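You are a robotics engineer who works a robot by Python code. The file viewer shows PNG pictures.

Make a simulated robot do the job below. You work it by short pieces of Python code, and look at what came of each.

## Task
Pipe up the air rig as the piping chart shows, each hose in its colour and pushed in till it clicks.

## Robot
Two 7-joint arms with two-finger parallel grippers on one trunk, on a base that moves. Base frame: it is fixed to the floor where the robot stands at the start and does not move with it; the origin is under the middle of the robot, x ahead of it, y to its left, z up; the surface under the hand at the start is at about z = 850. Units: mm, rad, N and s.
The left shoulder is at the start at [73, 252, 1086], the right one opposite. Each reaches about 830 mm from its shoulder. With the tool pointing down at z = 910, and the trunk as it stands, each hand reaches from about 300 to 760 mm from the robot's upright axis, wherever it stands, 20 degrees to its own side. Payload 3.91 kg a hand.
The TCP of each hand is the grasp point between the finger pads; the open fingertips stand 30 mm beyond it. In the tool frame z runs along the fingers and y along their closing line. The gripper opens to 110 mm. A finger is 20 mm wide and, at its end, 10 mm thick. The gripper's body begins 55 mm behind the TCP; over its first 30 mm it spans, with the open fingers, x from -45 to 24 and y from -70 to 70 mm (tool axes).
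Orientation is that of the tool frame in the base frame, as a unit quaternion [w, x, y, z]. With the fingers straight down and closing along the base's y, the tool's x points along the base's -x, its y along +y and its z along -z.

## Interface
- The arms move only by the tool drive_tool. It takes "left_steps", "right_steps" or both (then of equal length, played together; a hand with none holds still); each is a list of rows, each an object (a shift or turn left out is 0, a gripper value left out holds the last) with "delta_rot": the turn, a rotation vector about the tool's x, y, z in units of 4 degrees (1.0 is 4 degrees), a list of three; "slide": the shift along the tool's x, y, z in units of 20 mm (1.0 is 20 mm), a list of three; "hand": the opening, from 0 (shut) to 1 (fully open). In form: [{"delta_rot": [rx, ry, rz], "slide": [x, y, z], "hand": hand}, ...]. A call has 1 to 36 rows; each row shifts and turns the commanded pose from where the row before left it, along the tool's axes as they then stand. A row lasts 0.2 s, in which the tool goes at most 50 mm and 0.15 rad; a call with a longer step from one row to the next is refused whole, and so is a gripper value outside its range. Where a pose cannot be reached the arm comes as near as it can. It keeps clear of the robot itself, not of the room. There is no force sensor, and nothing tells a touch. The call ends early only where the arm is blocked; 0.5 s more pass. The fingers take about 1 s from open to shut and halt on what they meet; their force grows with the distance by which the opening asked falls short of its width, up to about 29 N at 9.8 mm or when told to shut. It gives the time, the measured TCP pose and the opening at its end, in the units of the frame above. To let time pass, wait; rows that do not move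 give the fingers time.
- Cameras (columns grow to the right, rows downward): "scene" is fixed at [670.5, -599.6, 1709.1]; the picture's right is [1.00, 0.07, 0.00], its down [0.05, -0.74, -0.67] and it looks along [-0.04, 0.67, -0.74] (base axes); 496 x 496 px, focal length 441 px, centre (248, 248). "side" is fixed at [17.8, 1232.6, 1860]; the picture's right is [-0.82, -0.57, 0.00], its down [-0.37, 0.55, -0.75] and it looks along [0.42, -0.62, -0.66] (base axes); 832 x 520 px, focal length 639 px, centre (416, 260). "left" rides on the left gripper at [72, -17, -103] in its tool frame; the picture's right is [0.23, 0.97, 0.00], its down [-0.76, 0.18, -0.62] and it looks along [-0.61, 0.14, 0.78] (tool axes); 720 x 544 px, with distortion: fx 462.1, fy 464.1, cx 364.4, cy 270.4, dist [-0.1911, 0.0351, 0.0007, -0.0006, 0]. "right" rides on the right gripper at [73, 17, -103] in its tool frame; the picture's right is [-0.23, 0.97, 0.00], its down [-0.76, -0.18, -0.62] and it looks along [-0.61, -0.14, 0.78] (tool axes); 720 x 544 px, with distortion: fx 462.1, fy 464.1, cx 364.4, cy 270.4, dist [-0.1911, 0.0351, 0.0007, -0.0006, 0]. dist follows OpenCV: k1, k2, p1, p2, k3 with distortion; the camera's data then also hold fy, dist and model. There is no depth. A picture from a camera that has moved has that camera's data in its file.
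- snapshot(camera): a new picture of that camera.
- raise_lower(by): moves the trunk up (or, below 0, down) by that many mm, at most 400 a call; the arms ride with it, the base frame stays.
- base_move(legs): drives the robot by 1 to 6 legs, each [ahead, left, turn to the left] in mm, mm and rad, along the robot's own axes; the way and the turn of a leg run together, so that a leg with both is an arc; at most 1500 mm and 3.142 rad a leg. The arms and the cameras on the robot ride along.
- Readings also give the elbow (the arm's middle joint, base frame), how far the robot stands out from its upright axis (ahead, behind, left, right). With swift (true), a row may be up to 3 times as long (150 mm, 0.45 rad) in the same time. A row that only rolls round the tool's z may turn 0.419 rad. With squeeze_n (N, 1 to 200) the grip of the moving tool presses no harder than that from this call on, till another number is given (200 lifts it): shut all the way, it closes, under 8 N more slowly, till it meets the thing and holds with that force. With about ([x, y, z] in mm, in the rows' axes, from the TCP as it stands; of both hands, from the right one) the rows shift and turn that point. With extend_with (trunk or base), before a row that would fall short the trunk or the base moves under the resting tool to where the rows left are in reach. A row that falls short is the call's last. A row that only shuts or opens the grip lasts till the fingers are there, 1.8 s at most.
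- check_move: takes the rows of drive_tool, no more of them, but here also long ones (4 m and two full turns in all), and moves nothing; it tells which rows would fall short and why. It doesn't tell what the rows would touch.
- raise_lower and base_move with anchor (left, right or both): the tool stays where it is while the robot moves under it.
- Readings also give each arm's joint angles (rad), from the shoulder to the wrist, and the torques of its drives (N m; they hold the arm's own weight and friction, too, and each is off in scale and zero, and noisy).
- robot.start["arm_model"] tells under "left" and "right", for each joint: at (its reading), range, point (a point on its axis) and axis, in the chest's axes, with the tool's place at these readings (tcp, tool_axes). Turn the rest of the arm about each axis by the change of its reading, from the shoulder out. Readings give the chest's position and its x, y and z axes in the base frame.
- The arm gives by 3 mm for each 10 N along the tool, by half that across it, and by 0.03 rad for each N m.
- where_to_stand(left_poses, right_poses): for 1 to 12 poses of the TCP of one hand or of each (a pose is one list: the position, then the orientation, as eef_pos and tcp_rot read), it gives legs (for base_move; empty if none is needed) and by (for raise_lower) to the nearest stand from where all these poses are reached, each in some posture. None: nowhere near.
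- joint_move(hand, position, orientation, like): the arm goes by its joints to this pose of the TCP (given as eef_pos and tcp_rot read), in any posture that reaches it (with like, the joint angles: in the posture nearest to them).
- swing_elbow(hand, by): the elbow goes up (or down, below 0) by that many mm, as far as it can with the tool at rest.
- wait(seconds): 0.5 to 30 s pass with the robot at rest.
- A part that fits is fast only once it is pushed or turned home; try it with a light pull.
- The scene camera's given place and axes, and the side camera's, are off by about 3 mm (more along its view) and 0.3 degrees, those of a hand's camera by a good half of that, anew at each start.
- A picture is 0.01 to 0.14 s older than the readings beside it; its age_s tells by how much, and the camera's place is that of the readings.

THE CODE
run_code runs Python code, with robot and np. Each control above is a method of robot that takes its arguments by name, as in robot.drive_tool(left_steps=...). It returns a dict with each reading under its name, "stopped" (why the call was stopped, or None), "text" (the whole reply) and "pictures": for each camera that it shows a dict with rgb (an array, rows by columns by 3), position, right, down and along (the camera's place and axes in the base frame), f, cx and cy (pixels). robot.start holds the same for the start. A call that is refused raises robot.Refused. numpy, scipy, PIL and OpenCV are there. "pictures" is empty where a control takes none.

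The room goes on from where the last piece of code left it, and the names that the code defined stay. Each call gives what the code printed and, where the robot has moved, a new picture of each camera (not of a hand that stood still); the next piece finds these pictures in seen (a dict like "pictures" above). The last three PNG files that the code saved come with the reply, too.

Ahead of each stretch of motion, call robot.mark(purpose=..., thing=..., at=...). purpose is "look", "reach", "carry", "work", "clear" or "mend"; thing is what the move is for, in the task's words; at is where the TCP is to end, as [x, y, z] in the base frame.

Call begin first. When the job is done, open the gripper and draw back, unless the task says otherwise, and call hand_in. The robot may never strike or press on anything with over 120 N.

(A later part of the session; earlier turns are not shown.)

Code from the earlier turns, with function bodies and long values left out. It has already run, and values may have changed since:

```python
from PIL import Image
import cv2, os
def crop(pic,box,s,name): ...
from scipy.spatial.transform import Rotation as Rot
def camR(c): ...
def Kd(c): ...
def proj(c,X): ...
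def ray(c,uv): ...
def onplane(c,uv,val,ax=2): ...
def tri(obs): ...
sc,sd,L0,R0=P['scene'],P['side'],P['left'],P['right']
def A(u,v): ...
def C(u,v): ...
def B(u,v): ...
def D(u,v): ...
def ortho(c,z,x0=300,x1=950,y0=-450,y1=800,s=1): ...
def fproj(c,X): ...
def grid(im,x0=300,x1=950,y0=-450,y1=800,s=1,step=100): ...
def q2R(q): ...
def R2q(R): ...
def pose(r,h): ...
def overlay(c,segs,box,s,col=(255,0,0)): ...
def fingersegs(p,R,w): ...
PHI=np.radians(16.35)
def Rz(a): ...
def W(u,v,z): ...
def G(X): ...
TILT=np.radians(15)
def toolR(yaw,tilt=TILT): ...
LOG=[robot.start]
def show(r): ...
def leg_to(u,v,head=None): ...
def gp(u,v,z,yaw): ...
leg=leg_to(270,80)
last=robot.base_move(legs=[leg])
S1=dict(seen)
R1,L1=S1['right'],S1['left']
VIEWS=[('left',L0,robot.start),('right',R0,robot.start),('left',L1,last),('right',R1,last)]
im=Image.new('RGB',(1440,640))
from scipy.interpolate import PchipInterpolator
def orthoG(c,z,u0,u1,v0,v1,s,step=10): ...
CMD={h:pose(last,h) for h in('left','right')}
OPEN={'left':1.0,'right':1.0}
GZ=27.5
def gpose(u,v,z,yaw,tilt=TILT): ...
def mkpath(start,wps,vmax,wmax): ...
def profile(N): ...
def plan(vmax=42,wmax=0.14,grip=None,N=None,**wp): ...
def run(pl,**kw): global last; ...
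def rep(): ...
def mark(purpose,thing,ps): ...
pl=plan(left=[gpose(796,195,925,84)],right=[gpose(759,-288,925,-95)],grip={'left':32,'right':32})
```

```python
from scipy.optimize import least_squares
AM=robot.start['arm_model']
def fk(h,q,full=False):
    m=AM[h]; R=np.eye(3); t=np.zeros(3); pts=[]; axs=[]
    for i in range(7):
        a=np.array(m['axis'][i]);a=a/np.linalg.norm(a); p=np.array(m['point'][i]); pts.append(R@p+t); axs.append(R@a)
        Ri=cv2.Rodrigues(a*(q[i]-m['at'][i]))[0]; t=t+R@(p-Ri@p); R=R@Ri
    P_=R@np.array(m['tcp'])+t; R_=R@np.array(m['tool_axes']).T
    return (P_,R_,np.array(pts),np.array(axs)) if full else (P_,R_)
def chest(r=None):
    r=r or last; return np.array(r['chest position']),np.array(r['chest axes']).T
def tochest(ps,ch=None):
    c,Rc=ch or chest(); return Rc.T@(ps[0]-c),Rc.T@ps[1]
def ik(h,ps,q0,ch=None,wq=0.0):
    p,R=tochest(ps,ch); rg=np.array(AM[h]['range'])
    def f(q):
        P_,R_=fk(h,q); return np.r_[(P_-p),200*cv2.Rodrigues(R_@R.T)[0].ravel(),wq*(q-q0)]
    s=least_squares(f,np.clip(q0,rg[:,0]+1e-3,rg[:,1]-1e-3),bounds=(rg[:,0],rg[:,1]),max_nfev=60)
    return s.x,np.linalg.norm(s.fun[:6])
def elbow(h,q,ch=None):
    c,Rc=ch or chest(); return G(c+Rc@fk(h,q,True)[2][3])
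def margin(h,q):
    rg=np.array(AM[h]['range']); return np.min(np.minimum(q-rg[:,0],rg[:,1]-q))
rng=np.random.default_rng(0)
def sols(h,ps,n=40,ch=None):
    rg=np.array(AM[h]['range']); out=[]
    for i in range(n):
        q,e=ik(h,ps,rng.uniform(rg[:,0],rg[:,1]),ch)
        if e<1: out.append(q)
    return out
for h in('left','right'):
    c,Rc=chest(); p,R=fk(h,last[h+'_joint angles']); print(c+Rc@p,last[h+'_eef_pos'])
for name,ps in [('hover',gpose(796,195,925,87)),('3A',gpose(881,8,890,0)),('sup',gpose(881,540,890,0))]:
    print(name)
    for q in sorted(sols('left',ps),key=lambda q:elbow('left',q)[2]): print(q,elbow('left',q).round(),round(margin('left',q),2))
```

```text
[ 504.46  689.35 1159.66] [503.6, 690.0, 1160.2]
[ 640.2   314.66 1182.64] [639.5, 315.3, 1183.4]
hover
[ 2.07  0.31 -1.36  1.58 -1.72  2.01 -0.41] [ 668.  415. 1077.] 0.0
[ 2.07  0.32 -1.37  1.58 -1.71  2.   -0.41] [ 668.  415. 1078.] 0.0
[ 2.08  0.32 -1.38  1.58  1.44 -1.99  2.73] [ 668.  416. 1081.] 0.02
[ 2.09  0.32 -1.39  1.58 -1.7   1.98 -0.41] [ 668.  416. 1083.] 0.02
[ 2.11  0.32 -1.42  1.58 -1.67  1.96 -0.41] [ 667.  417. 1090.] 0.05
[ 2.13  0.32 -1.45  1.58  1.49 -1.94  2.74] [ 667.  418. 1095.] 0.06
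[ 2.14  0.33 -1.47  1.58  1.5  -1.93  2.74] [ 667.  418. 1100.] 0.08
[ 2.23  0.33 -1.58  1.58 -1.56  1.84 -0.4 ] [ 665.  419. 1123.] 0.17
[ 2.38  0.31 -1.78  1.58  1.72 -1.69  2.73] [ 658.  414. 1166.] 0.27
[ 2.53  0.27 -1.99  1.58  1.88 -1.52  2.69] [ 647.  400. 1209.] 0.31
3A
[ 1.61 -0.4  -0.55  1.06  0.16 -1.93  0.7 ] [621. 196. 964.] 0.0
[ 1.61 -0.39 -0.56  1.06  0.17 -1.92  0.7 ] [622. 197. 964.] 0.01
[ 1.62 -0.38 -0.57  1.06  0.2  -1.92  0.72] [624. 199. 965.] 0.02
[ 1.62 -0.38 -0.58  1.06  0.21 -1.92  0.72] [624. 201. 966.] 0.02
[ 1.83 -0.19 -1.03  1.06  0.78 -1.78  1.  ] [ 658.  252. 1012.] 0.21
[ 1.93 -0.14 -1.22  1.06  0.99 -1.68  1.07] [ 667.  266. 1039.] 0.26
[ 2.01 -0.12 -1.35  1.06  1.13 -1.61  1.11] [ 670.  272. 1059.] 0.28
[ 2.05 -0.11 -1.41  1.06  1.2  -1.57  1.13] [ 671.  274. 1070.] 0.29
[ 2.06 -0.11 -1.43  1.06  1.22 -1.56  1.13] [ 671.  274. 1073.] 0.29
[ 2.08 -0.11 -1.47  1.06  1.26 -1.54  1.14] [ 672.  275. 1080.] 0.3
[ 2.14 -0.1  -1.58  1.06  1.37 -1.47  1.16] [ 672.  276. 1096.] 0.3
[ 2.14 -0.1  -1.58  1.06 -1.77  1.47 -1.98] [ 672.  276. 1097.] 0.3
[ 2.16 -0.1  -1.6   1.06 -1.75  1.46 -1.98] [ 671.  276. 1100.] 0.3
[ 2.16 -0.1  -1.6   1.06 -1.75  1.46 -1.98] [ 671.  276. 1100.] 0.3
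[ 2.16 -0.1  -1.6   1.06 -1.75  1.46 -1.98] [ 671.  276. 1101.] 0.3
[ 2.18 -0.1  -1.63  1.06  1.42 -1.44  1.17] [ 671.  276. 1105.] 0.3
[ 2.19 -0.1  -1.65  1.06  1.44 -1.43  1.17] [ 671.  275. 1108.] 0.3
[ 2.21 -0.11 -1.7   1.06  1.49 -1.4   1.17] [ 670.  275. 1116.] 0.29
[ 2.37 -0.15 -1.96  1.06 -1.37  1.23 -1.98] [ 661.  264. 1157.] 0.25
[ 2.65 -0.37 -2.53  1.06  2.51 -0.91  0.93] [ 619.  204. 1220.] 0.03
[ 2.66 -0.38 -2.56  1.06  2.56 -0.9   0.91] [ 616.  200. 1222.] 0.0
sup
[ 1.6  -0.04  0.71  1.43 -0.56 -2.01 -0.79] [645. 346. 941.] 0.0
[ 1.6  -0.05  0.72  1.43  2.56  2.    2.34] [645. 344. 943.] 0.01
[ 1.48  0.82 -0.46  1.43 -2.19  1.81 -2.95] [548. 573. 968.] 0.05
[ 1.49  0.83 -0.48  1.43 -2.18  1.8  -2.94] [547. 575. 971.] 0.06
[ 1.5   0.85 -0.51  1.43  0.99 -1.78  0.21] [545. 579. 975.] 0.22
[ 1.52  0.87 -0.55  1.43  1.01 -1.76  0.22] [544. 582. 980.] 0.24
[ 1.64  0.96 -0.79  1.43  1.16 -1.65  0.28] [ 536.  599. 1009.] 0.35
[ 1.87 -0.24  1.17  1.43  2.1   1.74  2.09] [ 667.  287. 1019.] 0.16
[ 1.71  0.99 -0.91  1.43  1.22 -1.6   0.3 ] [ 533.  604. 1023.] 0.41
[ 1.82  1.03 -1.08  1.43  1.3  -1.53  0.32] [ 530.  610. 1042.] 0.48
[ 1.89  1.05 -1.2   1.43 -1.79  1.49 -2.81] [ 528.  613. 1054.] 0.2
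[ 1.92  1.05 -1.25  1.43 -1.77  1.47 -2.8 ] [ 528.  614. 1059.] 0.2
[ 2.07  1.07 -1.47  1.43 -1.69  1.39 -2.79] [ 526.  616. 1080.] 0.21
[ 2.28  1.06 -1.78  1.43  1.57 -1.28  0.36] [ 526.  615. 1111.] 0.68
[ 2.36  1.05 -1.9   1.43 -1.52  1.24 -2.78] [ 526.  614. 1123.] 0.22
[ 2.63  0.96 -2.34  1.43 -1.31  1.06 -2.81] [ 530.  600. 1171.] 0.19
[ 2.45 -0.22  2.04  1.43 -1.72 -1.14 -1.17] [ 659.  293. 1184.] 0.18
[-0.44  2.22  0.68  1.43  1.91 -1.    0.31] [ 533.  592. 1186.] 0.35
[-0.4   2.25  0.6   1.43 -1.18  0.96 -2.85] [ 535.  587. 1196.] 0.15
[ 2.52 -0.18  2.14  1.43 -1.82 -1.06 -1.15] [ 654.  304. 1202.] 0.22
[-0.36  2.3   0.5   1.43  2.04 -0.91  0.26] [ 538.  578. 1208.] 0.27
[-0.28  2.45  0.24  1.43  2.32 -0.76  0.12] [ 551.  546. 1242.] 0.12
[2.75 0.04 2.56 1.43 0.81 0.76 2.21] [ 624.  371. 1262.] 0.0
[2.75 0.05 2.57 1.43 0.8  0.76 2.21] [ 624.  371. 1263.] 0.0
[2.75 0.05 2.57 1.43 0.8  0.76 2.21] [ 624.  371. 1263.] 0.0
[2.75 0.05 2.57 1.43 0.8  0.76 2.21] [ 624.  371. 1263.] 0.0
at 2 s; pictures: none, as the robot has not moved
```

```python
def chest_at(u,v):
    c,Rc=chest(); x,y,a=last['robot x, y, heading']; return c-np.array([x,y,0])+W(u,v,0),Rc
def best(h,ps,q0,ch=None):
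    p,R=tochest(ps,ch); rg=np.array(AM[h]['range']); mid=rg.mean(1); half=(rg[:,1]-rg[:,0])/2
    def f(q):
        P_,R_=fk(h,q); m=np.minimum(q-rg[:,0],rg[:,1]-q)
        return np.r_[(P_-p),200*cv2.Rodrigues(R_@R.T)[0].ravel(),2*np.maximum(0,0.5-m)**2]
    s=least_squares(f,np.clip(q0,rg[:,0]+1e-3,rg[:,1]-1e-3),bounds=(rg[:,0],rg[:,1]),max_nfev=80)
    return s.x,np.linalg.norm(s.fun[:6])
LP={'blue3':(796,197,857,88),'red':(751,286,857,78),'bA':(722,93,857,82),'bB':(693,598,857,90),'b2':(658,516,857,90),'b1':(542,590,857,92),'bC':(526,284,857,90),'3A':(881,8,890,0),'3B':(881,-24,890,0),'4B':(881,-88,890,0),'sup':(881,540,890,0),'clin':(881,393,890,0),'bendin':(881,261,890,0)}
RP={'red':(761,-289,857,-92),'bA':(668,-484,857,-95),'blue3':(634,-360,857,-92),'bB':(694,11,857,-88),'b2':(660,-70,857,-88),'b1':(580,3,857,-88),'bC':(527,-305,857,-90),'P':(881,174,890,0),'2B':(881,40,890,0),'ej':(881,-357,890,0),'pu':(881,-184,890,0)}
for k,v in LP.items():
    a,e=best('left',gpose(*v),[2.2,.4,-1.6,1.5,1.5,-1.6,0.8+np.radians(v[3])]); b,e2=best('left',gpose(*v),[2.2,.4,-1.6,1.5,-1.6,1.6,-2.3+np.radians(v[3])])
    print('L',k,a,round(e,1),round(margin('left',a),2),'|',b,round(e2,1),round(margin('left',b),2))
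for k,v in RP.items():
    a,e=best('right',gpose(*v),[2.2,.4,-1.6,1.5,-1.5,1.6,-1.0-np.radians(v[3])])
    print('R',k,a,round(e,1),round(margin('right',a),2),elbow('right',a).round())
q0=np.array(last['left_joint angles']); q1,e=best('left',gpose(797,195,935,88),[2.4,.3,-1.8,1.5,1.7,-1.7,2.7]); print(q1)
c,Rc=chest()
for t in np.linspace(0,1,11):
    q=q0+(q1-q0)*t; p,R,pts,_=fk('left',q,True); print(round(t,1),G(c+Rc@p).round(),G(Rc@R[:,2]),'elbow',G(c+Rc@pts[3]).round(),'wrist',G(c+Rc@pts[5]).round())
```

```text
L blue3 [ 2.22  0.32 -1.77  1.59  1.58 -1.65  2.77] 0.0 0.23 | [ 2.17  0.33 -1.71  1.59 -1.61  1.7  -0.37] 0.0 0.31
L red [ 2.25  0.63 -1.8   1.95  1.5  -1.63  2.65] 0.0 0.35 | [ 2.19  0.64 -1.73  1.95 -1.67  1.68 -0.49] 0.0 0.33
L bA [ 2.35  0.05 -1.89  1.66  1.75 -1.51  2.96] 0.0 0.04 | [ 2.22  0.09 -1.74  1.66 -1.52  1.66 -0.17] 0.0 0.35
L bB [ 2.31  1.44 -1.85  1.96  1.34 -1.62  2.08] 0.0 0.39 | [ 2.34  1.44 -1.88  1.96 -1.8   1.62 -1.06] 0.0 0.39
L b2 [ 2.28  1.4  -1.82  2.22  1.37 -1.68  2.38] 0.0 0.29 | [ 2.31  1.4  -1.85  2.22 -1.77  1.68 -0.76] 0.0 0.29
L b1 [ 2.14  1.89 -1.66  2.42  1.29 -1.67  2.12] 0.0 0.09 | [ 2.27  1.9  -1.77  2.42 -1.86  1.72 -1.03] 0.0 0.09
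L bC [ 2.97  0.28 -2.5   2.51  2.03 -0.84  3.  ] 43.3 0.0 | [ 2.3   0.59 -1.85  2.51 -1.43  1.62  0.32] 31.0 0.0
L 3A [ 2.11 -0.1  -1.52  1.06  1.31 -1.51  1.15] 0.0 0.3 | [ 2.11 -0.1  -1.52  1.06 -1.83  1.51 -1.99] 0.0 0.3
L 3B [ 2.12 -0.22 -1.52  0.91  1.31 -1.5   1.12] 0.0 0.18 | [ 2.11 -0.22 -1.52  0.91 -1.83  1.5  -2.02] 0.0 0.18
L 4B [ 2.14 -0.4  -1.57  0.67  1.36 -1.41  1.08] 13.7 0.0 | [ 2.14 -0.4  -1.57  0.67 -1.78  1.41 -2.06] 13.6 0.0
L sup [ 2.17  1.07 -1.62  1.43  1.51 -1.34  0.36] 0.0 0.67 | [ 2.2   1.07 -1.67  1.43 -1.61  1.32 -2.78] 0.0 0.22
L clin [ 2.16  0.88 -1.6   1.62  1.43 -1.39  0.75] 0.0 0.62 | [ 2.18  0.88 -1.63  1.62 -1.7   1.37 -2.39] 0.0 0.61
L bendin [ 2.13  0.6  -1.56  1.61  1.37 -1.45  1.01] 0.0 0.55 | [ 2.2   0.6  -1.66  1.61 -1.72  1.39 -2.12] 0.0 0.61
R red [ 2.25  1.06 -1.8   1.91 -1.71  1.65 -0.68] 0.0 0.36 [ 539. -442. 1105.]
R bA [ 2.39  1.6  -1.9   1.92 -1.83  1.63 -1.15] 0.0 0.37 [ 373. -501. 1081.]
R blue3 [ 2.38  1.52 -1.91  2.29 -1.79  1.7  -0.76] 0.0 0.22 [ 397. -498. 1087.]
R bB [ 2.23  0.31 -1.75  1.92 -1.51  1.65  0.  ] 0.0 0.35 [ 674. -236. 1120.]
R b2 [ 2.25  0.56 -1.78  2.19 -1.55  1.66  0.02] 0.0 0.32 [ 645. -318. 1120.]
R b1 [ 2.24  0.28 -1.74  2.28 -1.46  1.63  0.38] 0.0 0.24 [ 675. -228. 1123.]
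R bC [ 2.45  1.6  -2.    2.51 -1.65  1.78 -0.62] 43.1 0.0 [ 374. -501. 1080.]
R P [ 2.12 -0.12 -1.54  1.03 -1.81  1.5  -1.98] 0.0 0.28 [ 675.  -96. 1091.]
R 2B [ 2.26  0.28 -1.75  1.45 -1.65  1.35 -1.95] 0.0 0.65 [ 674. -228. 1131.]
R ej [ 2.46  1.06 -2.04  1.48 -1.49  1.19 -2.73] 0.0 0.27 [ 531. -443. 1137.]
R pu [ 2.32  0.82 -1.83  1.66 -1.63  1.28 -2.28] 0.0 0.64 [ 595. -388. 1131.]
[ 2.43  0.3  -1.82  1.56  1.77 -1.67  2.73]
0.0 [ 678.  519. 1160.] [ 0. -0. -1.] elbow [ 393.  608. 1273.] wrist [ 678.  520. 1350.]
0.1 [ 660.  577. 1123.] [ 0.04 -0.15 -0.99] elbow [ 360.  641. 1221.] wrist [ 653.  605. 1311.]
0.2 [ 656.  602. 1069.] [ 0.05 -0.3  -0.95] elbow [ 350.  662. 1160.] wrist [ 645.  658. 1250.]
0.3 [ 670.  591. 1011.] [ 0.04 -0.43 -0.9 ] elbow [ 365.  669. 1100.] wrist [ 662.  674. 1182.]
0.4 [698. 549. 964.] [-0.01 -0.53 -0.85] elbow [ 402.  663. 1050.] wrist [ 701.  650. 1125.]
0.5 [732. 483. 935.] [-0.1  -0.57 -0.81] elbow [ 455.  644. 1020.] wrist [ 751.  592. 1090.]
0.6 [761. 404. 925.] [-0.19 -0.54 -0.82] elbow [ 515.  613. 1012.] wrist [ 797.  506. 1081.]
0.7 [778. 326. 927.] [-0.25 -0.42 -0.87] elbow [ 573.  572. 1029.] wrist [ 825.  406. 1093.]
0.8 [785. 259. 936.] [-0.25 -0.24 -0.94] elbow [ 619.  523. 1067.] wrist [ 832.  304. 1114.]
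0.9 [788. 212. 946.] [-0.16 -0.   -0.99] elbow [ 648.  469. 1120.] wrist [ 819.  212. 1134.]
1.0 [797. 188. 962.] [ 0.01  0.26 -0.97] elbow [ 654.  411. 1180.] wrist [ 795.  139. 1145.]
at 2 s; pictures: none, as the robot has not moved
```

```python
tr=gpose(761,-289,935,-92)
pl=plan(right=[tr],left=[CMD['left']],grip={'left':32,'right':32})
print(robot.check_move(**pl[0])['text'])
mark('reach','red hose',tr); run(pl)
if last['stopped'] is None:
    tl=gpose(797,195,955,88)
    q1,e=best('left',tl,[2.4,.3,-1.8,1.5,1.7,-1.7,2.7]); print(q1,e)
    mark('reach','blue hose',tl)
    last=robot.joint_move(hand='left',position=[float(x) for x in tl[0]],orientation=[float(x) for x in R2q(tl[1])],like=[float(x) for x in q1]); LOG.append(last)
    CMD['left']=tl; rep()
```

```text
every row is in reach
t 5.5 stopped None chest [ 327.55   84.2  1096.7 ]
  left grip pt [ 676.43  519.75 1132.5 ] err [-1.09 -0.51 -0.2 ] rot err mrad [-2. -2. -2.] w 32.4 q [0.401, 2.142, 0.492, 1.716, 2.194, -1.765, 0.393]
  right grip pt [ 761.01 -288.29  935.23] err [0.08 0.7  0.24] rot err mrad [ 1.  3. -1.] w 32.4 q [2.468, 1.049, -1.852, 1.892, -1.56, 1.747, -0.721]
[ 2.42  0.31 -1.77  1.55  1.77 -1.72  2.72] 0.00039694225677617374
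t 10.5 stopped None chest [ 328.2    83.59 1093.7 ]
  left grip pt [797.17 195.   956.06] err [ 0.04 -0.09  1.04] rot err mrad [ 3. -5. -1.] w 32.4 q [2.403, 0.311, -1.723, 1.548, 1.742, -1.759, 2.723]
  right grip pt [ 760.98 -288.06  935.63] err [0.04 0.92 0.64] rot err mrad [1. 3. 2.] w 32.4 q [2.492, 1.047, -1.864, 1.894, -1.552, 1.747, -0.723]
at 11 s; pictures: scene, right, left, side
```

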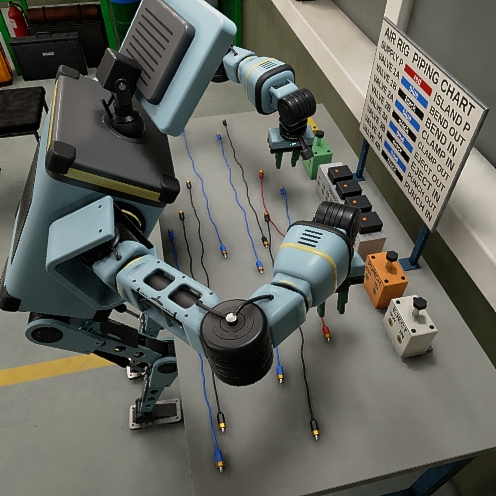

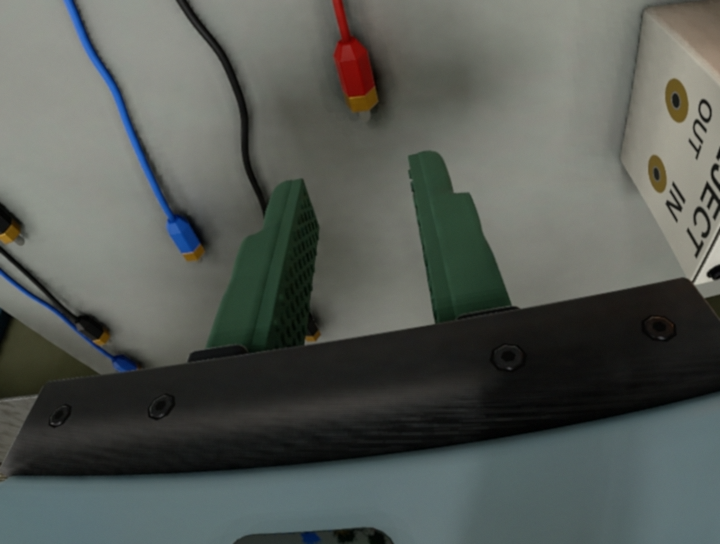

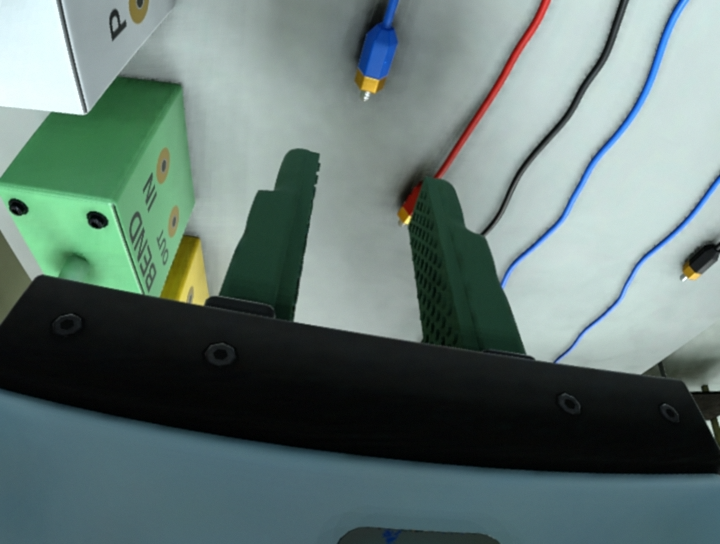

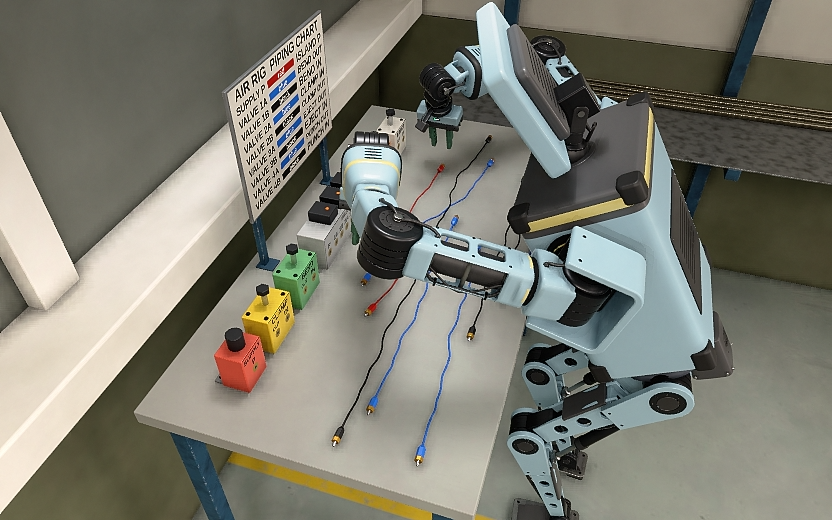

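```python
S2=dict(seen); R2,L2=S2['right'],S2['left']; r2=last
VIEWS+= [('left',L2,last),('right',R2,last)]
for h,c,r in VIEWS:
    p,R=pose(r,h); print(h,R.T@(c['position']-p), Rot.from_matrix(camR(c)@R).as_rotvec()*1000)
def tile(items,name,cols=None):
    ims=[np.array(i) for i in items]; H=max(i.shape[0] for i in ims); Wd=max(i.shape[1] for i in ims); cols=cols or len(ims)
    rows=-(-len(ims)//cols); out=np.zeros((rows*H,cols*Wd,3),np.uint8)
    for k,i in enumerate(ims): out[(k//cols)*H:(k//cols)*H+i.shape[0],(k%cols)*Wd:(k%cols)*Wd+i.shape[1]]=i
    Image.fromarray(out).save(name)
def cr(c,box,s,gain=1.0):
    im=Image.fromarray(np.clip(c['rgb']*gain,0,255).astype(np.uint8)).crop(box); return np.array(im.resize((int(im.width*s),int(im.height*s)),Image.BICUBIC))
tile([cr(L2,(335,10,415,115),8),cr(R2,(315,20,395,125),8,1.5)],'a.png')
tile([overlay(L2,fingersegs(*pose(last,'left'),32.4),(260,135,480,300),6)],'b.png')
tile([overlay(R2,fingersegs(*pose(last,'right'),32.4),(260,135,480,300),6)],'c.png')
```

```text
left [  73.07  -16.85 -102.32] [  570.72   449.58 -1286.24]
right [  71.8   18.4 -104.1] [  478.58   602.93 -1723.25]
left [  72.12  -15.57 -102.5 ] [  566.85   449.52 -1289.38]
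right [  72.13   16.85 -103.4 ] [  478.99   604.65 -1723.42]
left [  72.36  -17.63 -103.92] [  566.71   451.14 -1290.18]
right [  71.01   15.95 -102.88] [  479.13   600.28 -1725.77]
at 11 s; pictures: a.png, b.png, c.png
```

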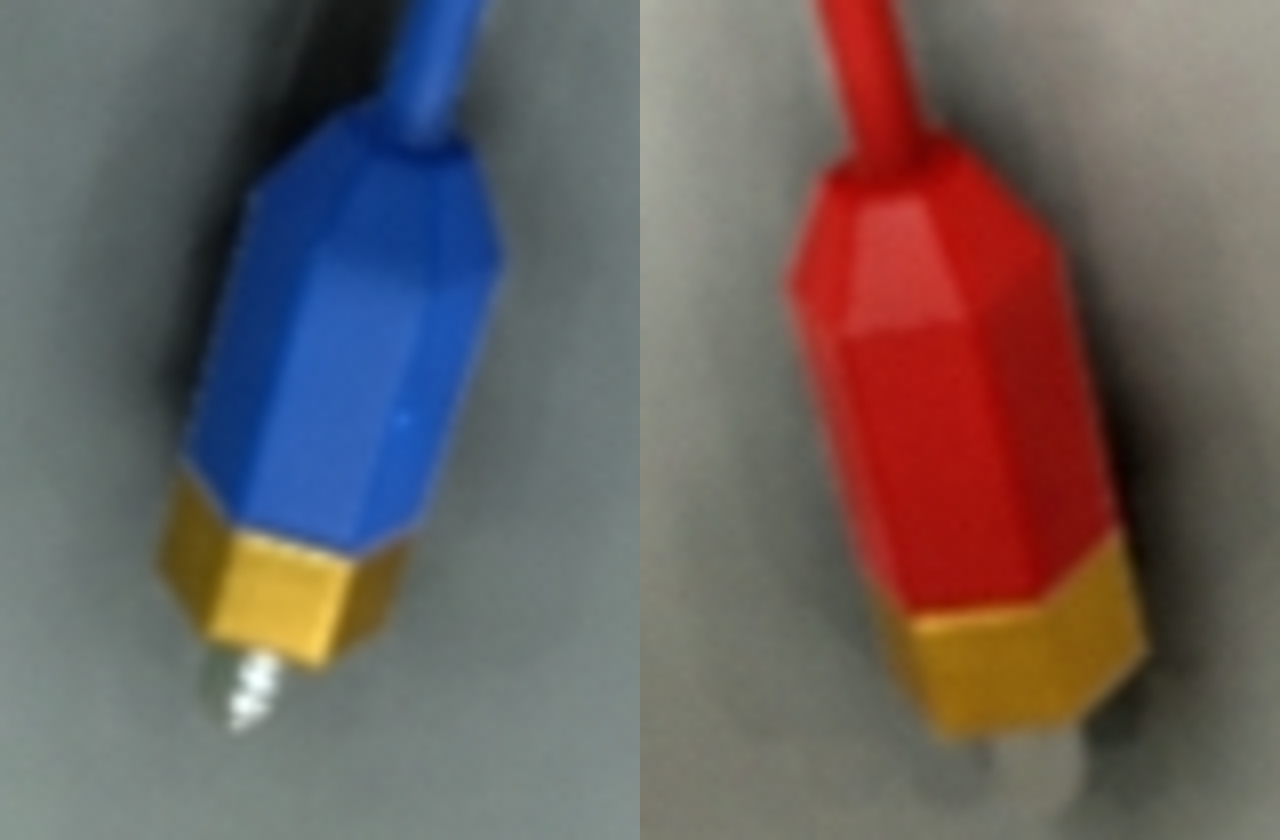

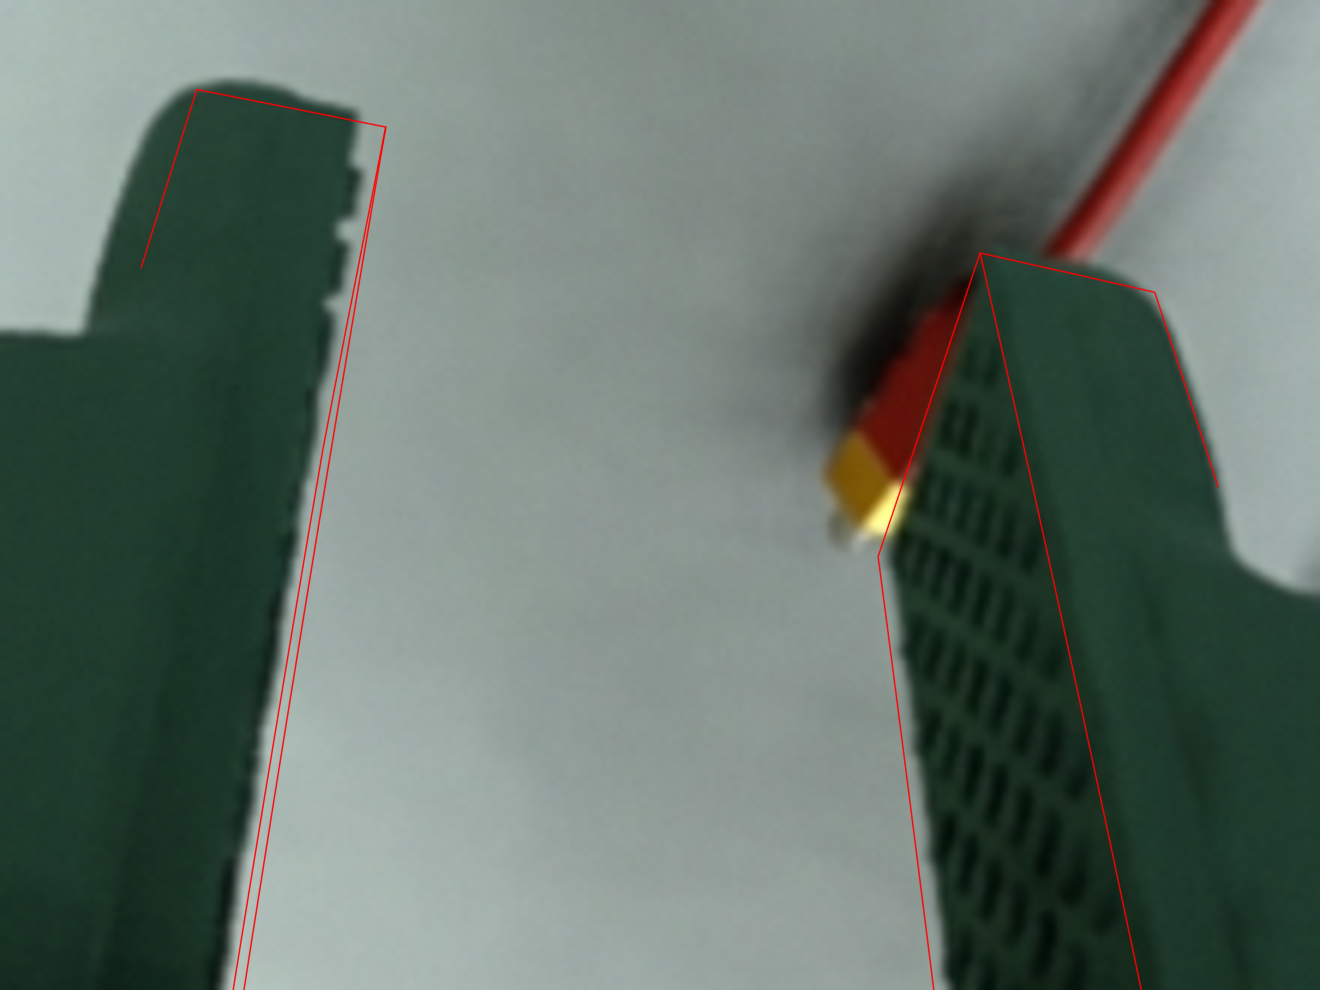

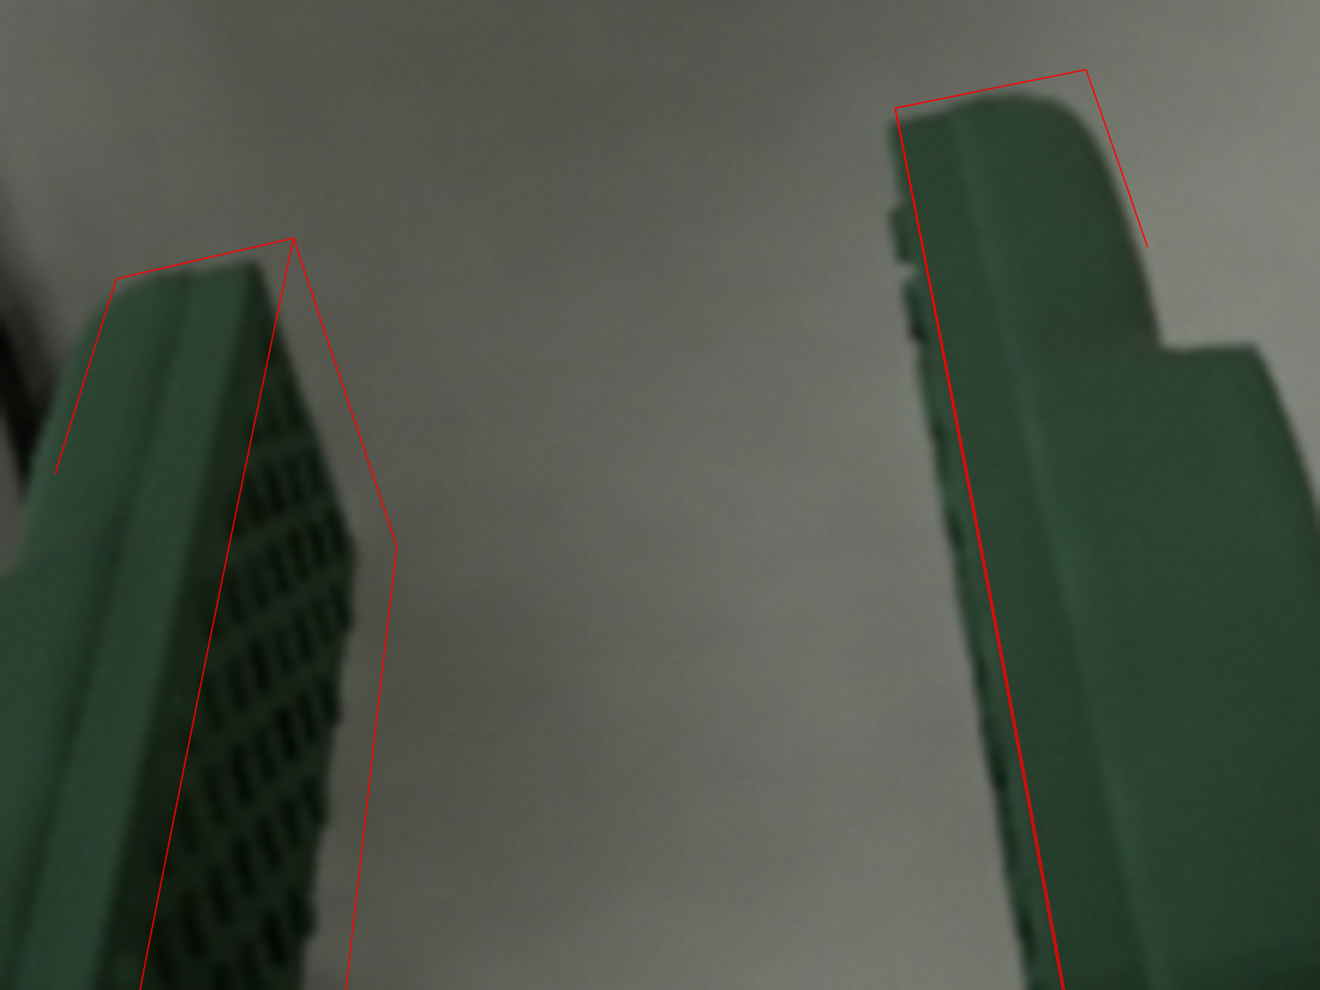

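```python
PORTV={'SUP':541,'CLout':435,'CLin':393,'BEout':303,'BEin':261,'P':174,'1A':136,'1B':104,'2A':72,'2B':40,'3A':8,'3B':-24,'4A':-56,'4B':-88,'PUout':-184,'PUin':-227,'EJout':-314,'EJin':-357}
def darkc(c,uv,r=3.0):
    g=cv2.GaussianBlur(c['rgb'].astype(np.float32).sum(2),(0,0),0.7)
    x,y=int(uv[0]),int(uv[1]); k=int(np.ceil(r))
    w=g[y-k:y+k+1,x-k:x+k+1]; j,i=np.unravel_index(w.argmin(),w.shape); x+=i-k;y+=j-k
    for it in range(3):
        w=g[y-k:y+k+1,x-k:x+k+1]; yy,xx=np.mgrid[-k:k+1,-k:k+1]
        ring=np.median(w[np.hypot(xx,yy)>k-0.8]); m=np.clip((ring-w)/(ring-w.min())-0.4,0,None)*(np.hypot(xx,yy)<=k+.5)
        cx,cy=x+(m*xx).sum()/m.sum(),y+(m*yy).sum()/m.sum(); x,y=int(round(cx)),int(round(cy))
    return np.array([cx+.5,cy+.5])
POBS=[]
def addport(vi,name,uv,r=3,sig=0.4,refine=True):
    q=darkc(VIEWS[vi][1],uv,r) if refine else np.array(uv,float); POBS.append((vi,name,q,sig)); return q
for n,uv in zip(['P','1A','1B','2A','2B','3A','3B','4A'],[(1257,152),(1075,185),(922,213),(771,241),(623,268),(478,295),(337,321),(200,348)]): addport(3,n,(200+uv[0]/5,190+uv[1]/5))
for n,uv in [('EJin',(207/6,270+188/6)),('EJout',(352/6,270+158/6)),('CLin',(600+328/6,150+213/6)),('CLout',(600+545/6,150+178/6))]: addport(3,n,uv,sig=0.6)
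for n,uv in [('CLin',(285,212)),('CLout',(542,262)),('SUP',(1085,368))]: addport(2,n,(140+uv[0]/6,200+uv[1]/6))
for n,uv in [('BEin',(163,166)),('BEout',(174,220))]: addport(4,n,uv,4,0.6)
for n,uv in [('EJout',(676,100)),('EJin',(657,174))]: addport(5,n,uv,6,0.6)
for o in POBS: print(o[0],o[1],o[2],fproj(VIEWS[o[0]][1],W(898.5,PORTV[o[1]],890))[0])
FOBS={'left':[(110,10,-1,(195.6,130.2)),(110,-10,-1,(194,184.4)),(110,10,1,(533.6,203.2)),(110,-10,1,(511.2,247.6)),(32.2,10,-1,(319.7,153.7)),(32.2,10,1,(424,176.2)),(32.2,-10,1,(408,227))],
'right':[(110,10,-1,(194.2,204.4)),(110,-10,-1,(216.8,248.6)),(110,10,1,(531,133)),(110,-10,1,(533.2,185)),(32.2,10,-1,(302.7,178.5)),(32.2,-10,-1,(319.5,226.7)),(32.2,10,1,(408.3,155.7))]}
# plug corner obs: (view, plug, station, angle(deg, 90=top, 0=left of plug), uv)
def bl(u,v): return (335+u/8,10+v/8)
def rd(u,v): return (315+(u-640)/8,20+v/8)
GOBS=[(4,'b3L',0,120,bl(210,638)),(4,'b3L',0,60,bl(327,668)),(4,'b3L',1,120,bl(237,529)),(4,'b3L',1,60,bl(354,559)),(4,'b3L',0,180,bl(157,563)),(4,'b3L',1,180,bl(184,460)),(4,'b3L',2,180,bl(250,193)),(4,'b3L',0,0,bl(384,628)),(4,'b3L',1,0,bl(418,527)),(4,'b3L',2,0,bl(503,262)),
(5,'rR',0,120,rd(945,740)),(5,'rR',0,60,rd(1068,728)),(5,'rR',1,120,rd(912,618)),(5,'rR',1,60,rd(1040,602)),(5,'rR',2,120,rd(842,338)),(5,'rR',2,60,rd(970,322)),(5,'rR',0,0,rd(1150,652)),(5,'rR',1,0,rd(1118,530)),(5,'rR',2,0,rd(1058,242)),(5,'rR',2,180,rd(788,285))]
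# nipple tips from the ortho views
def tipuv(c,u,v): return fproj(c,W(u,v,856.5))[0]
TOBS=[(3,'b3L',tipuv(R1,798.5,222.5),.7),(2,'b3L',tipuv(L1,794.7,224),.9),(3,'rL',tipuv(R1,757.3,309.5),.7),(2,'rL',tipuv(L1,753.8,311.5),.7),(4,'b3L',bl(228,733),.7)]
tile([cr(L0,(270,275,330,315),10),cr(L0,(340,240,400,280),10),cr(L0,(630,190,690,230),10),cr(L1,(425,55,485,95),10),cr(L0,(565,160,625,200),10),cr(L1,(345,0,405,40),10)],'a.png',2)
```

```text
3 P [451.46 220.41] [455.  222.3]
3 1A [414.89 227.02] [418.5  228.79]
3 1B [384.41 232.6 ] [388.02 234.29]
3 2A [354.18 238.13] [357.94 239.76]
3 2B [324.4  243.69] [328.4  245.19]
3 3A [295.61 249.2 ] [299.52 250.55]
3 3B [267.23 254.37] [271.42 255.82]
3 4A [240.06 259.67] [244.18 260.97]
3 EJin [ 34.51 301.33] [ 38.54 301.68]
3 EJout [ 58.66 296.27] [ 62.18 296.81]
3 CLin [654.73 185.64] [657.3  188.02]
3 CLout [690.94 179.75] [691.75 182.54]
2 CLin [187.64 235.44] [188.3  240.82]
2 CLout [230.45 243.69] [228.96 248.57]
2 SUP [321.02 261.41] [331.58 268.1 ]
4 BEin [163.83 166.11] [161.28 166.04]
4 BEout [174.22 221.65] [171.87 219.3 ]
5 EJout [675.86 100.65] [683.28 100.49]
5 EJin [656.5  174.09] [663.76 172.33]
at 11 s; pictures: a.png
```

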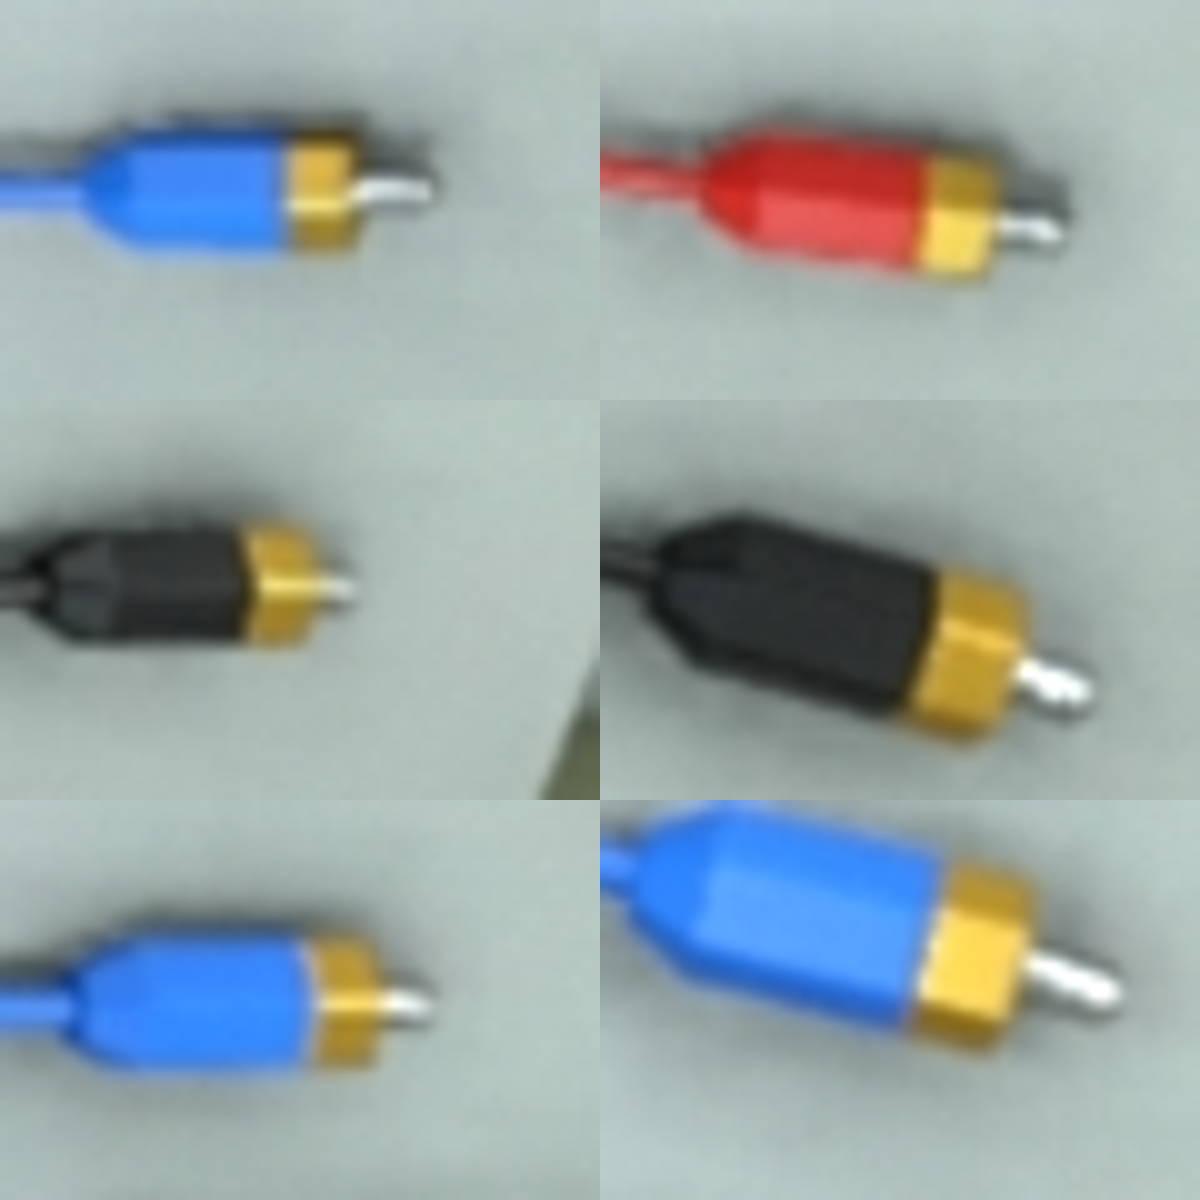

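```python
TOBS+=[(0,'b3L',(270+43.8,275+18.9),.7),(0,'rL',(340+46.8,240+23.3),.7),(0,'bBL',(630+36,190+19),.7),(2,'bBL',(425+49.7,55+29.6),.7),(0,'b2L',(565+43.6,160+21),.7),(2,'b2L',(345+52.7,19.6),.7)]
def rv2R(v): return cv2.Rodrigues(np.asarray(v,float))[0]
def R2rv(R): return cv2.Rodrigues(R)[0].ravel()
MG={}
def updMG():
    for h,nom in(('left',[72,-17,-103]),('right',[73,17,-103])):
        ts=[];Rs=[]
        for hh,c,r in VIEWS:
            if hh==h:
                p,R=pose(r,h); ts.append(R.T@(c['position']-p)); Rs.append(R.T@camR(c).T)
        MG[h]=((np.sum(ts,0)+4*np.array(nom))/(len(ts)+4),Rot.from_matrix(Rs).mean().as_matrix())
updMG()
def toolest(h,c,r):
    p,R=pose(r,h); t,Rm=MG[h]; R2_=camR(c).T@Rm.T; Ra=rv2R(0.5*R2rv(R2_@R.T))@R
    return (p+c['position']-Ra@t)/2,Ra
CAL={h:np.zeros(6) for h in MG}
def mount(h,cal=None):
    cal=CAL[h] if cal is None else cal; t,Rm=MG[h]; return t+cal[:3],rv2R(cal[3:]/1000)@Rm
def camat(h,c,p,R,cal=None):
    t,Rm=mount(h,cal); Rc=R@Rm; d=dict(c); d.update(position=p+R@t,right=Rc[:,0],down=Rc[:,1],along=Rc[:,2]); return d
def cam(h,c=None,r=None):
    c=c or seen[h]; r=r or last; return camat(h,c,*toolest(h,c,r))
KH,DH=Kd(L0)
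def pj(Y):
    x=Y[...,0]/Y[...,2];y=Y[...,1]/Y[...,2];r2=x*x+y*y;d=DH;k=1+d[0]*r2+d[1]*r2**2
    return np.stack([KH[0,0]*(x*k+2*d[2]*x*y+d[3]*(r2+2*x*x))+KH[0,2],KH[1,1]*(y*k+d[2]*(r2+2*y*y)+2*d[3]*x*y)+KH[1,2]],-1)
PN=list(PORTV); PL={'b3L':(797,214,88),'rR':(761,-305,-92),'rL':(755,302,78),'bBL':(693,615,90),'b2L':(658,533,90)}
def BA(verbose=True):
    global PORT,SHAPE,ZPL,PLF,FING,DPHI
    used=sorted({o[0] for o in POBS}|{o[0] for o in GOBS}|{o[0] for o in TOBS})
    TE={i:toolest(*VIEWS[i]) for i in used}
    names=list(PL)
    x0=np.r_[CAL['left'],CAL['right'],[898.5,0,890],[PORTV[n] for n in PN],[7.5,8,26,9,856.5],[1,10,30],np.ravel([PL[n] for n in names]),np.zeros(6*len(used))]
    def un(x):
        i=0;o=[]
        for n in(6,6,3,18,5,3,3*len(names),6*len(used)): o.append(x[i:i+n]); i+=n
        return o
    def f(x,parts=False):
        cl,crr,pp,pv,sh,fg,pls,dv=un(x); cal={'left':cl,'right':crr}; M={h:mount(h,cal[h]) for h in cal}; pls=dict(zip(names,pls.reshape(-1,3))); dv=dv.reshape(-1,6)
        C={}
        for k,i in enumerate(used):
            p,R=TE[i]; p=p+dv[k,:3]; R=rv2R(dv[k,3:]/1000)@R; t,Rm=M[VIEWS[i][0]]; C[i]=(p+R@t,R@Rm)
        Z=Rz(PHI); pr=lambda i,X: pj((Z@X-C[i][0])@C[i][1])
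        a=[(pr(i,np.array([pp[0]+pp[1]/1000*pv[PN.index(n)],pv[PN.index(n)],pp[2]]))-uv)/s for i,n,uv,s in POBS]
        b=[]
        for h in FOBS:
            for w,xx,sg,uv in FOBS[h]: b.append((pj((np.array([np.sign(xx)*fg[1],sg*(w/2+fg[0]),fg[2]])-M[h][0])@M[h][1])-uv)/0.6)
        def pp_(n,s,lat,up):
            u,v,y=pls[n]; y=np.radians(y); return np.array([u+s*np.cos(y)-lat*np.sin(y),v+s*np.sin(y)+lat*np.cos(y),sh[4]+up])
        g=[(pr(i,pp_(n,-[0,sh[1],sh[2]][st],sh[0]*np.cos(np.radians(an)),sh[0]*np.sin(np.radians(an))))-uv)/0.6 for i,n,st,an,uv in GOBS]
        t=[(pr(i,pp_(n,sh[3],0,0))-uv)/s for i,n,uv,s in TOBS]
        if parts: return a,b,g,t
        pri=[cl[:3]/1.7,cl[3:]/3,crr[:3]/1.7,crr[3:]/3,(pv-[PORTV[n] for n in PN])/20,[(fg[1]-10)/.5,(fg[2]-30)/.4,fg[0]/2],(dv[:,:3]/.4).ravel(),(dv[:,3:]/1.2).ravel(),[(pls[n][2]-PL[n][2])/10 for n in names]]
        isl=[pv[PN.index(n)] for n in['1A','1B','2A','2B','3A','3B','4A','4B']]; pri.append(np.diff(isl,2)/0.02)
        cy=[pv[PN.index(k+'out')]-pv[PN.index(k+'in')] for k in('CL','BE','PU','EJ')]; pri.append(np.diff(cy)/0.05)
        return np.concatenate([np.ravel(a),np.ravel(b),np.ravel(g),np.ravel(t)]+[np.ravel(q) for q in pri])
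    s=least_squares(f,x0,loss='soft_l1',f_scale=2); cl,crr,pp,pv,sh,fg,pls,dv=un(s.x)
    sg=un(np.sqrt(np.diag(np.linalg.inv(s.jac.T@s.jac))))
    CAL['left'],CAL['right']=cl,crr; PORT={n:np.array([pp[0]+pp[1]/1000*v,v,pp[2]]) for n,v in zip(PN,pv)}; SHAPE=sh;FING=fg;PLF=dict(zip(names,pls.reshape(-1,3))); DPHI=-pp[1]/1000
    if verbose:
        print('cal L',cl,sg[0]);print('cal R',crr,sg[1]);print('plane',pp,sg[2]);print(dict(zip(PN,pv.round(1).tolist())));print('shape',sh,sg[4],'fing',fg,sg[5]);print(PLF)
        print('rms',[round(float(np.sqrt(np.mean(np.square(q)))),2) for q in f(s.x,True)],'dv rms',np.sqrt((dv.reshape(-1,6)**2).mean(0)))
BA()
```

```text
cal L [-0.85 -0.77  0.54 -0.9  -3.09 -4.91] [0.37 0.29 0.51 1.56 2.04 1.45]
cal R [-0.75  0.11  0.34 -2.81 -0.73 -0.7 ] [0.35 0.27 0.51 1.44 1.8  1.39]
plane [896.1    0.08 889.61] [0.67 1.16 1.2 ]
{'SUP': 529.4, 'CLout': 436.4, 'CLin': 392.3, 'BEout': 306.9, 'BEin': 262.8, 'P': 172.8, '1A': 134.9, '1B': 102.9, '2A': 70.8, '2B': 38.8, '3A': 6.7, '3B': -25.3, '4A': -57.3, '4B': -89.4, 'PUout': -183.5, 'PUin': -227.5, 'EJout': -314.1, 'EJin': -358.2}
shape [  7.43   7.89  25.75  10.07 857.51] [0.1  0.2  0.23 0.43 0.99] fing [ 0.97  9.56 29.89] [0.11 0.07 0.38]
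{'b3L': array([798.21, 214.77,  87.09]), 'rR': array([ 759.94, -305.2 ,  -94.88]), 'rL': array([755.28, 301.59,  78.  ]), 'bBL': array([695.88, 615.06,  90.  ]), 'b2L': array([660.95, 534.21,  90.  ])}
rms [0.13, 0.73, 1.43, 0.36] dv rms [0.14 0.16 0.07 0.37 0.36 0.38]
at 11 s; pictures: none, as the robot has not moved
```

```python
SG=16.5
def graspat(pl,z=856.6,s=SG):
    u,v,y=pl; a=np.radians(y); return gpose(u-s*np.cos(a),v-s*np.sin(a),z,y)
def bias(h):
    p,R=toolest(h,seen[h] if h not in last['pictures'] else last['pictures'][h],last); return p-CMD[h][0],R2rv(R@CMD[h][1].T)
for h in('left','right'): b=bias(h); print(h,G(b[0]),G(b[1])*1000)
t=graspat(PLF['b3L'],856.4)
pl=plan(left=[(t[0]+[0,0,25],t[1]),t],vmax=30)
print(len(pl[0]['left_steps']),robot.check_move(**pl[0])['text'])
mark('reach','blue hose',t); run(pl); print(last['pictures'].keys())
```

```text
left [ 0.47 -0.3   1.47] [ 3.14 -5.11 -1.83]
right [-0.48  0.24  0.63] [1.25 2.05 2.18]
5 every row is in reach
t 12.0 stopped None chest [ 327.36   84.26 1097.3 ]
  left grip pt [798.01 198.61 854.83] err [ 0.56  0.34 -1.56] rot err mrad [-1. -4.  5.] w 32.4 q [2.239, 0.316, -1.81, 1.581, 1.595, -1.616, 2.761]
  right grip pt [ 760.82 -288.23  935.03] err [-0.11  0.75  0.04] rot err mrad [1. 3. 2.] w 32.4 q [2.482, 1.047, -1.869, 1.892, -1.557, 1.74, -0.723]
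dict_keys([])
at 12 s; pictures: scene, left, side
```

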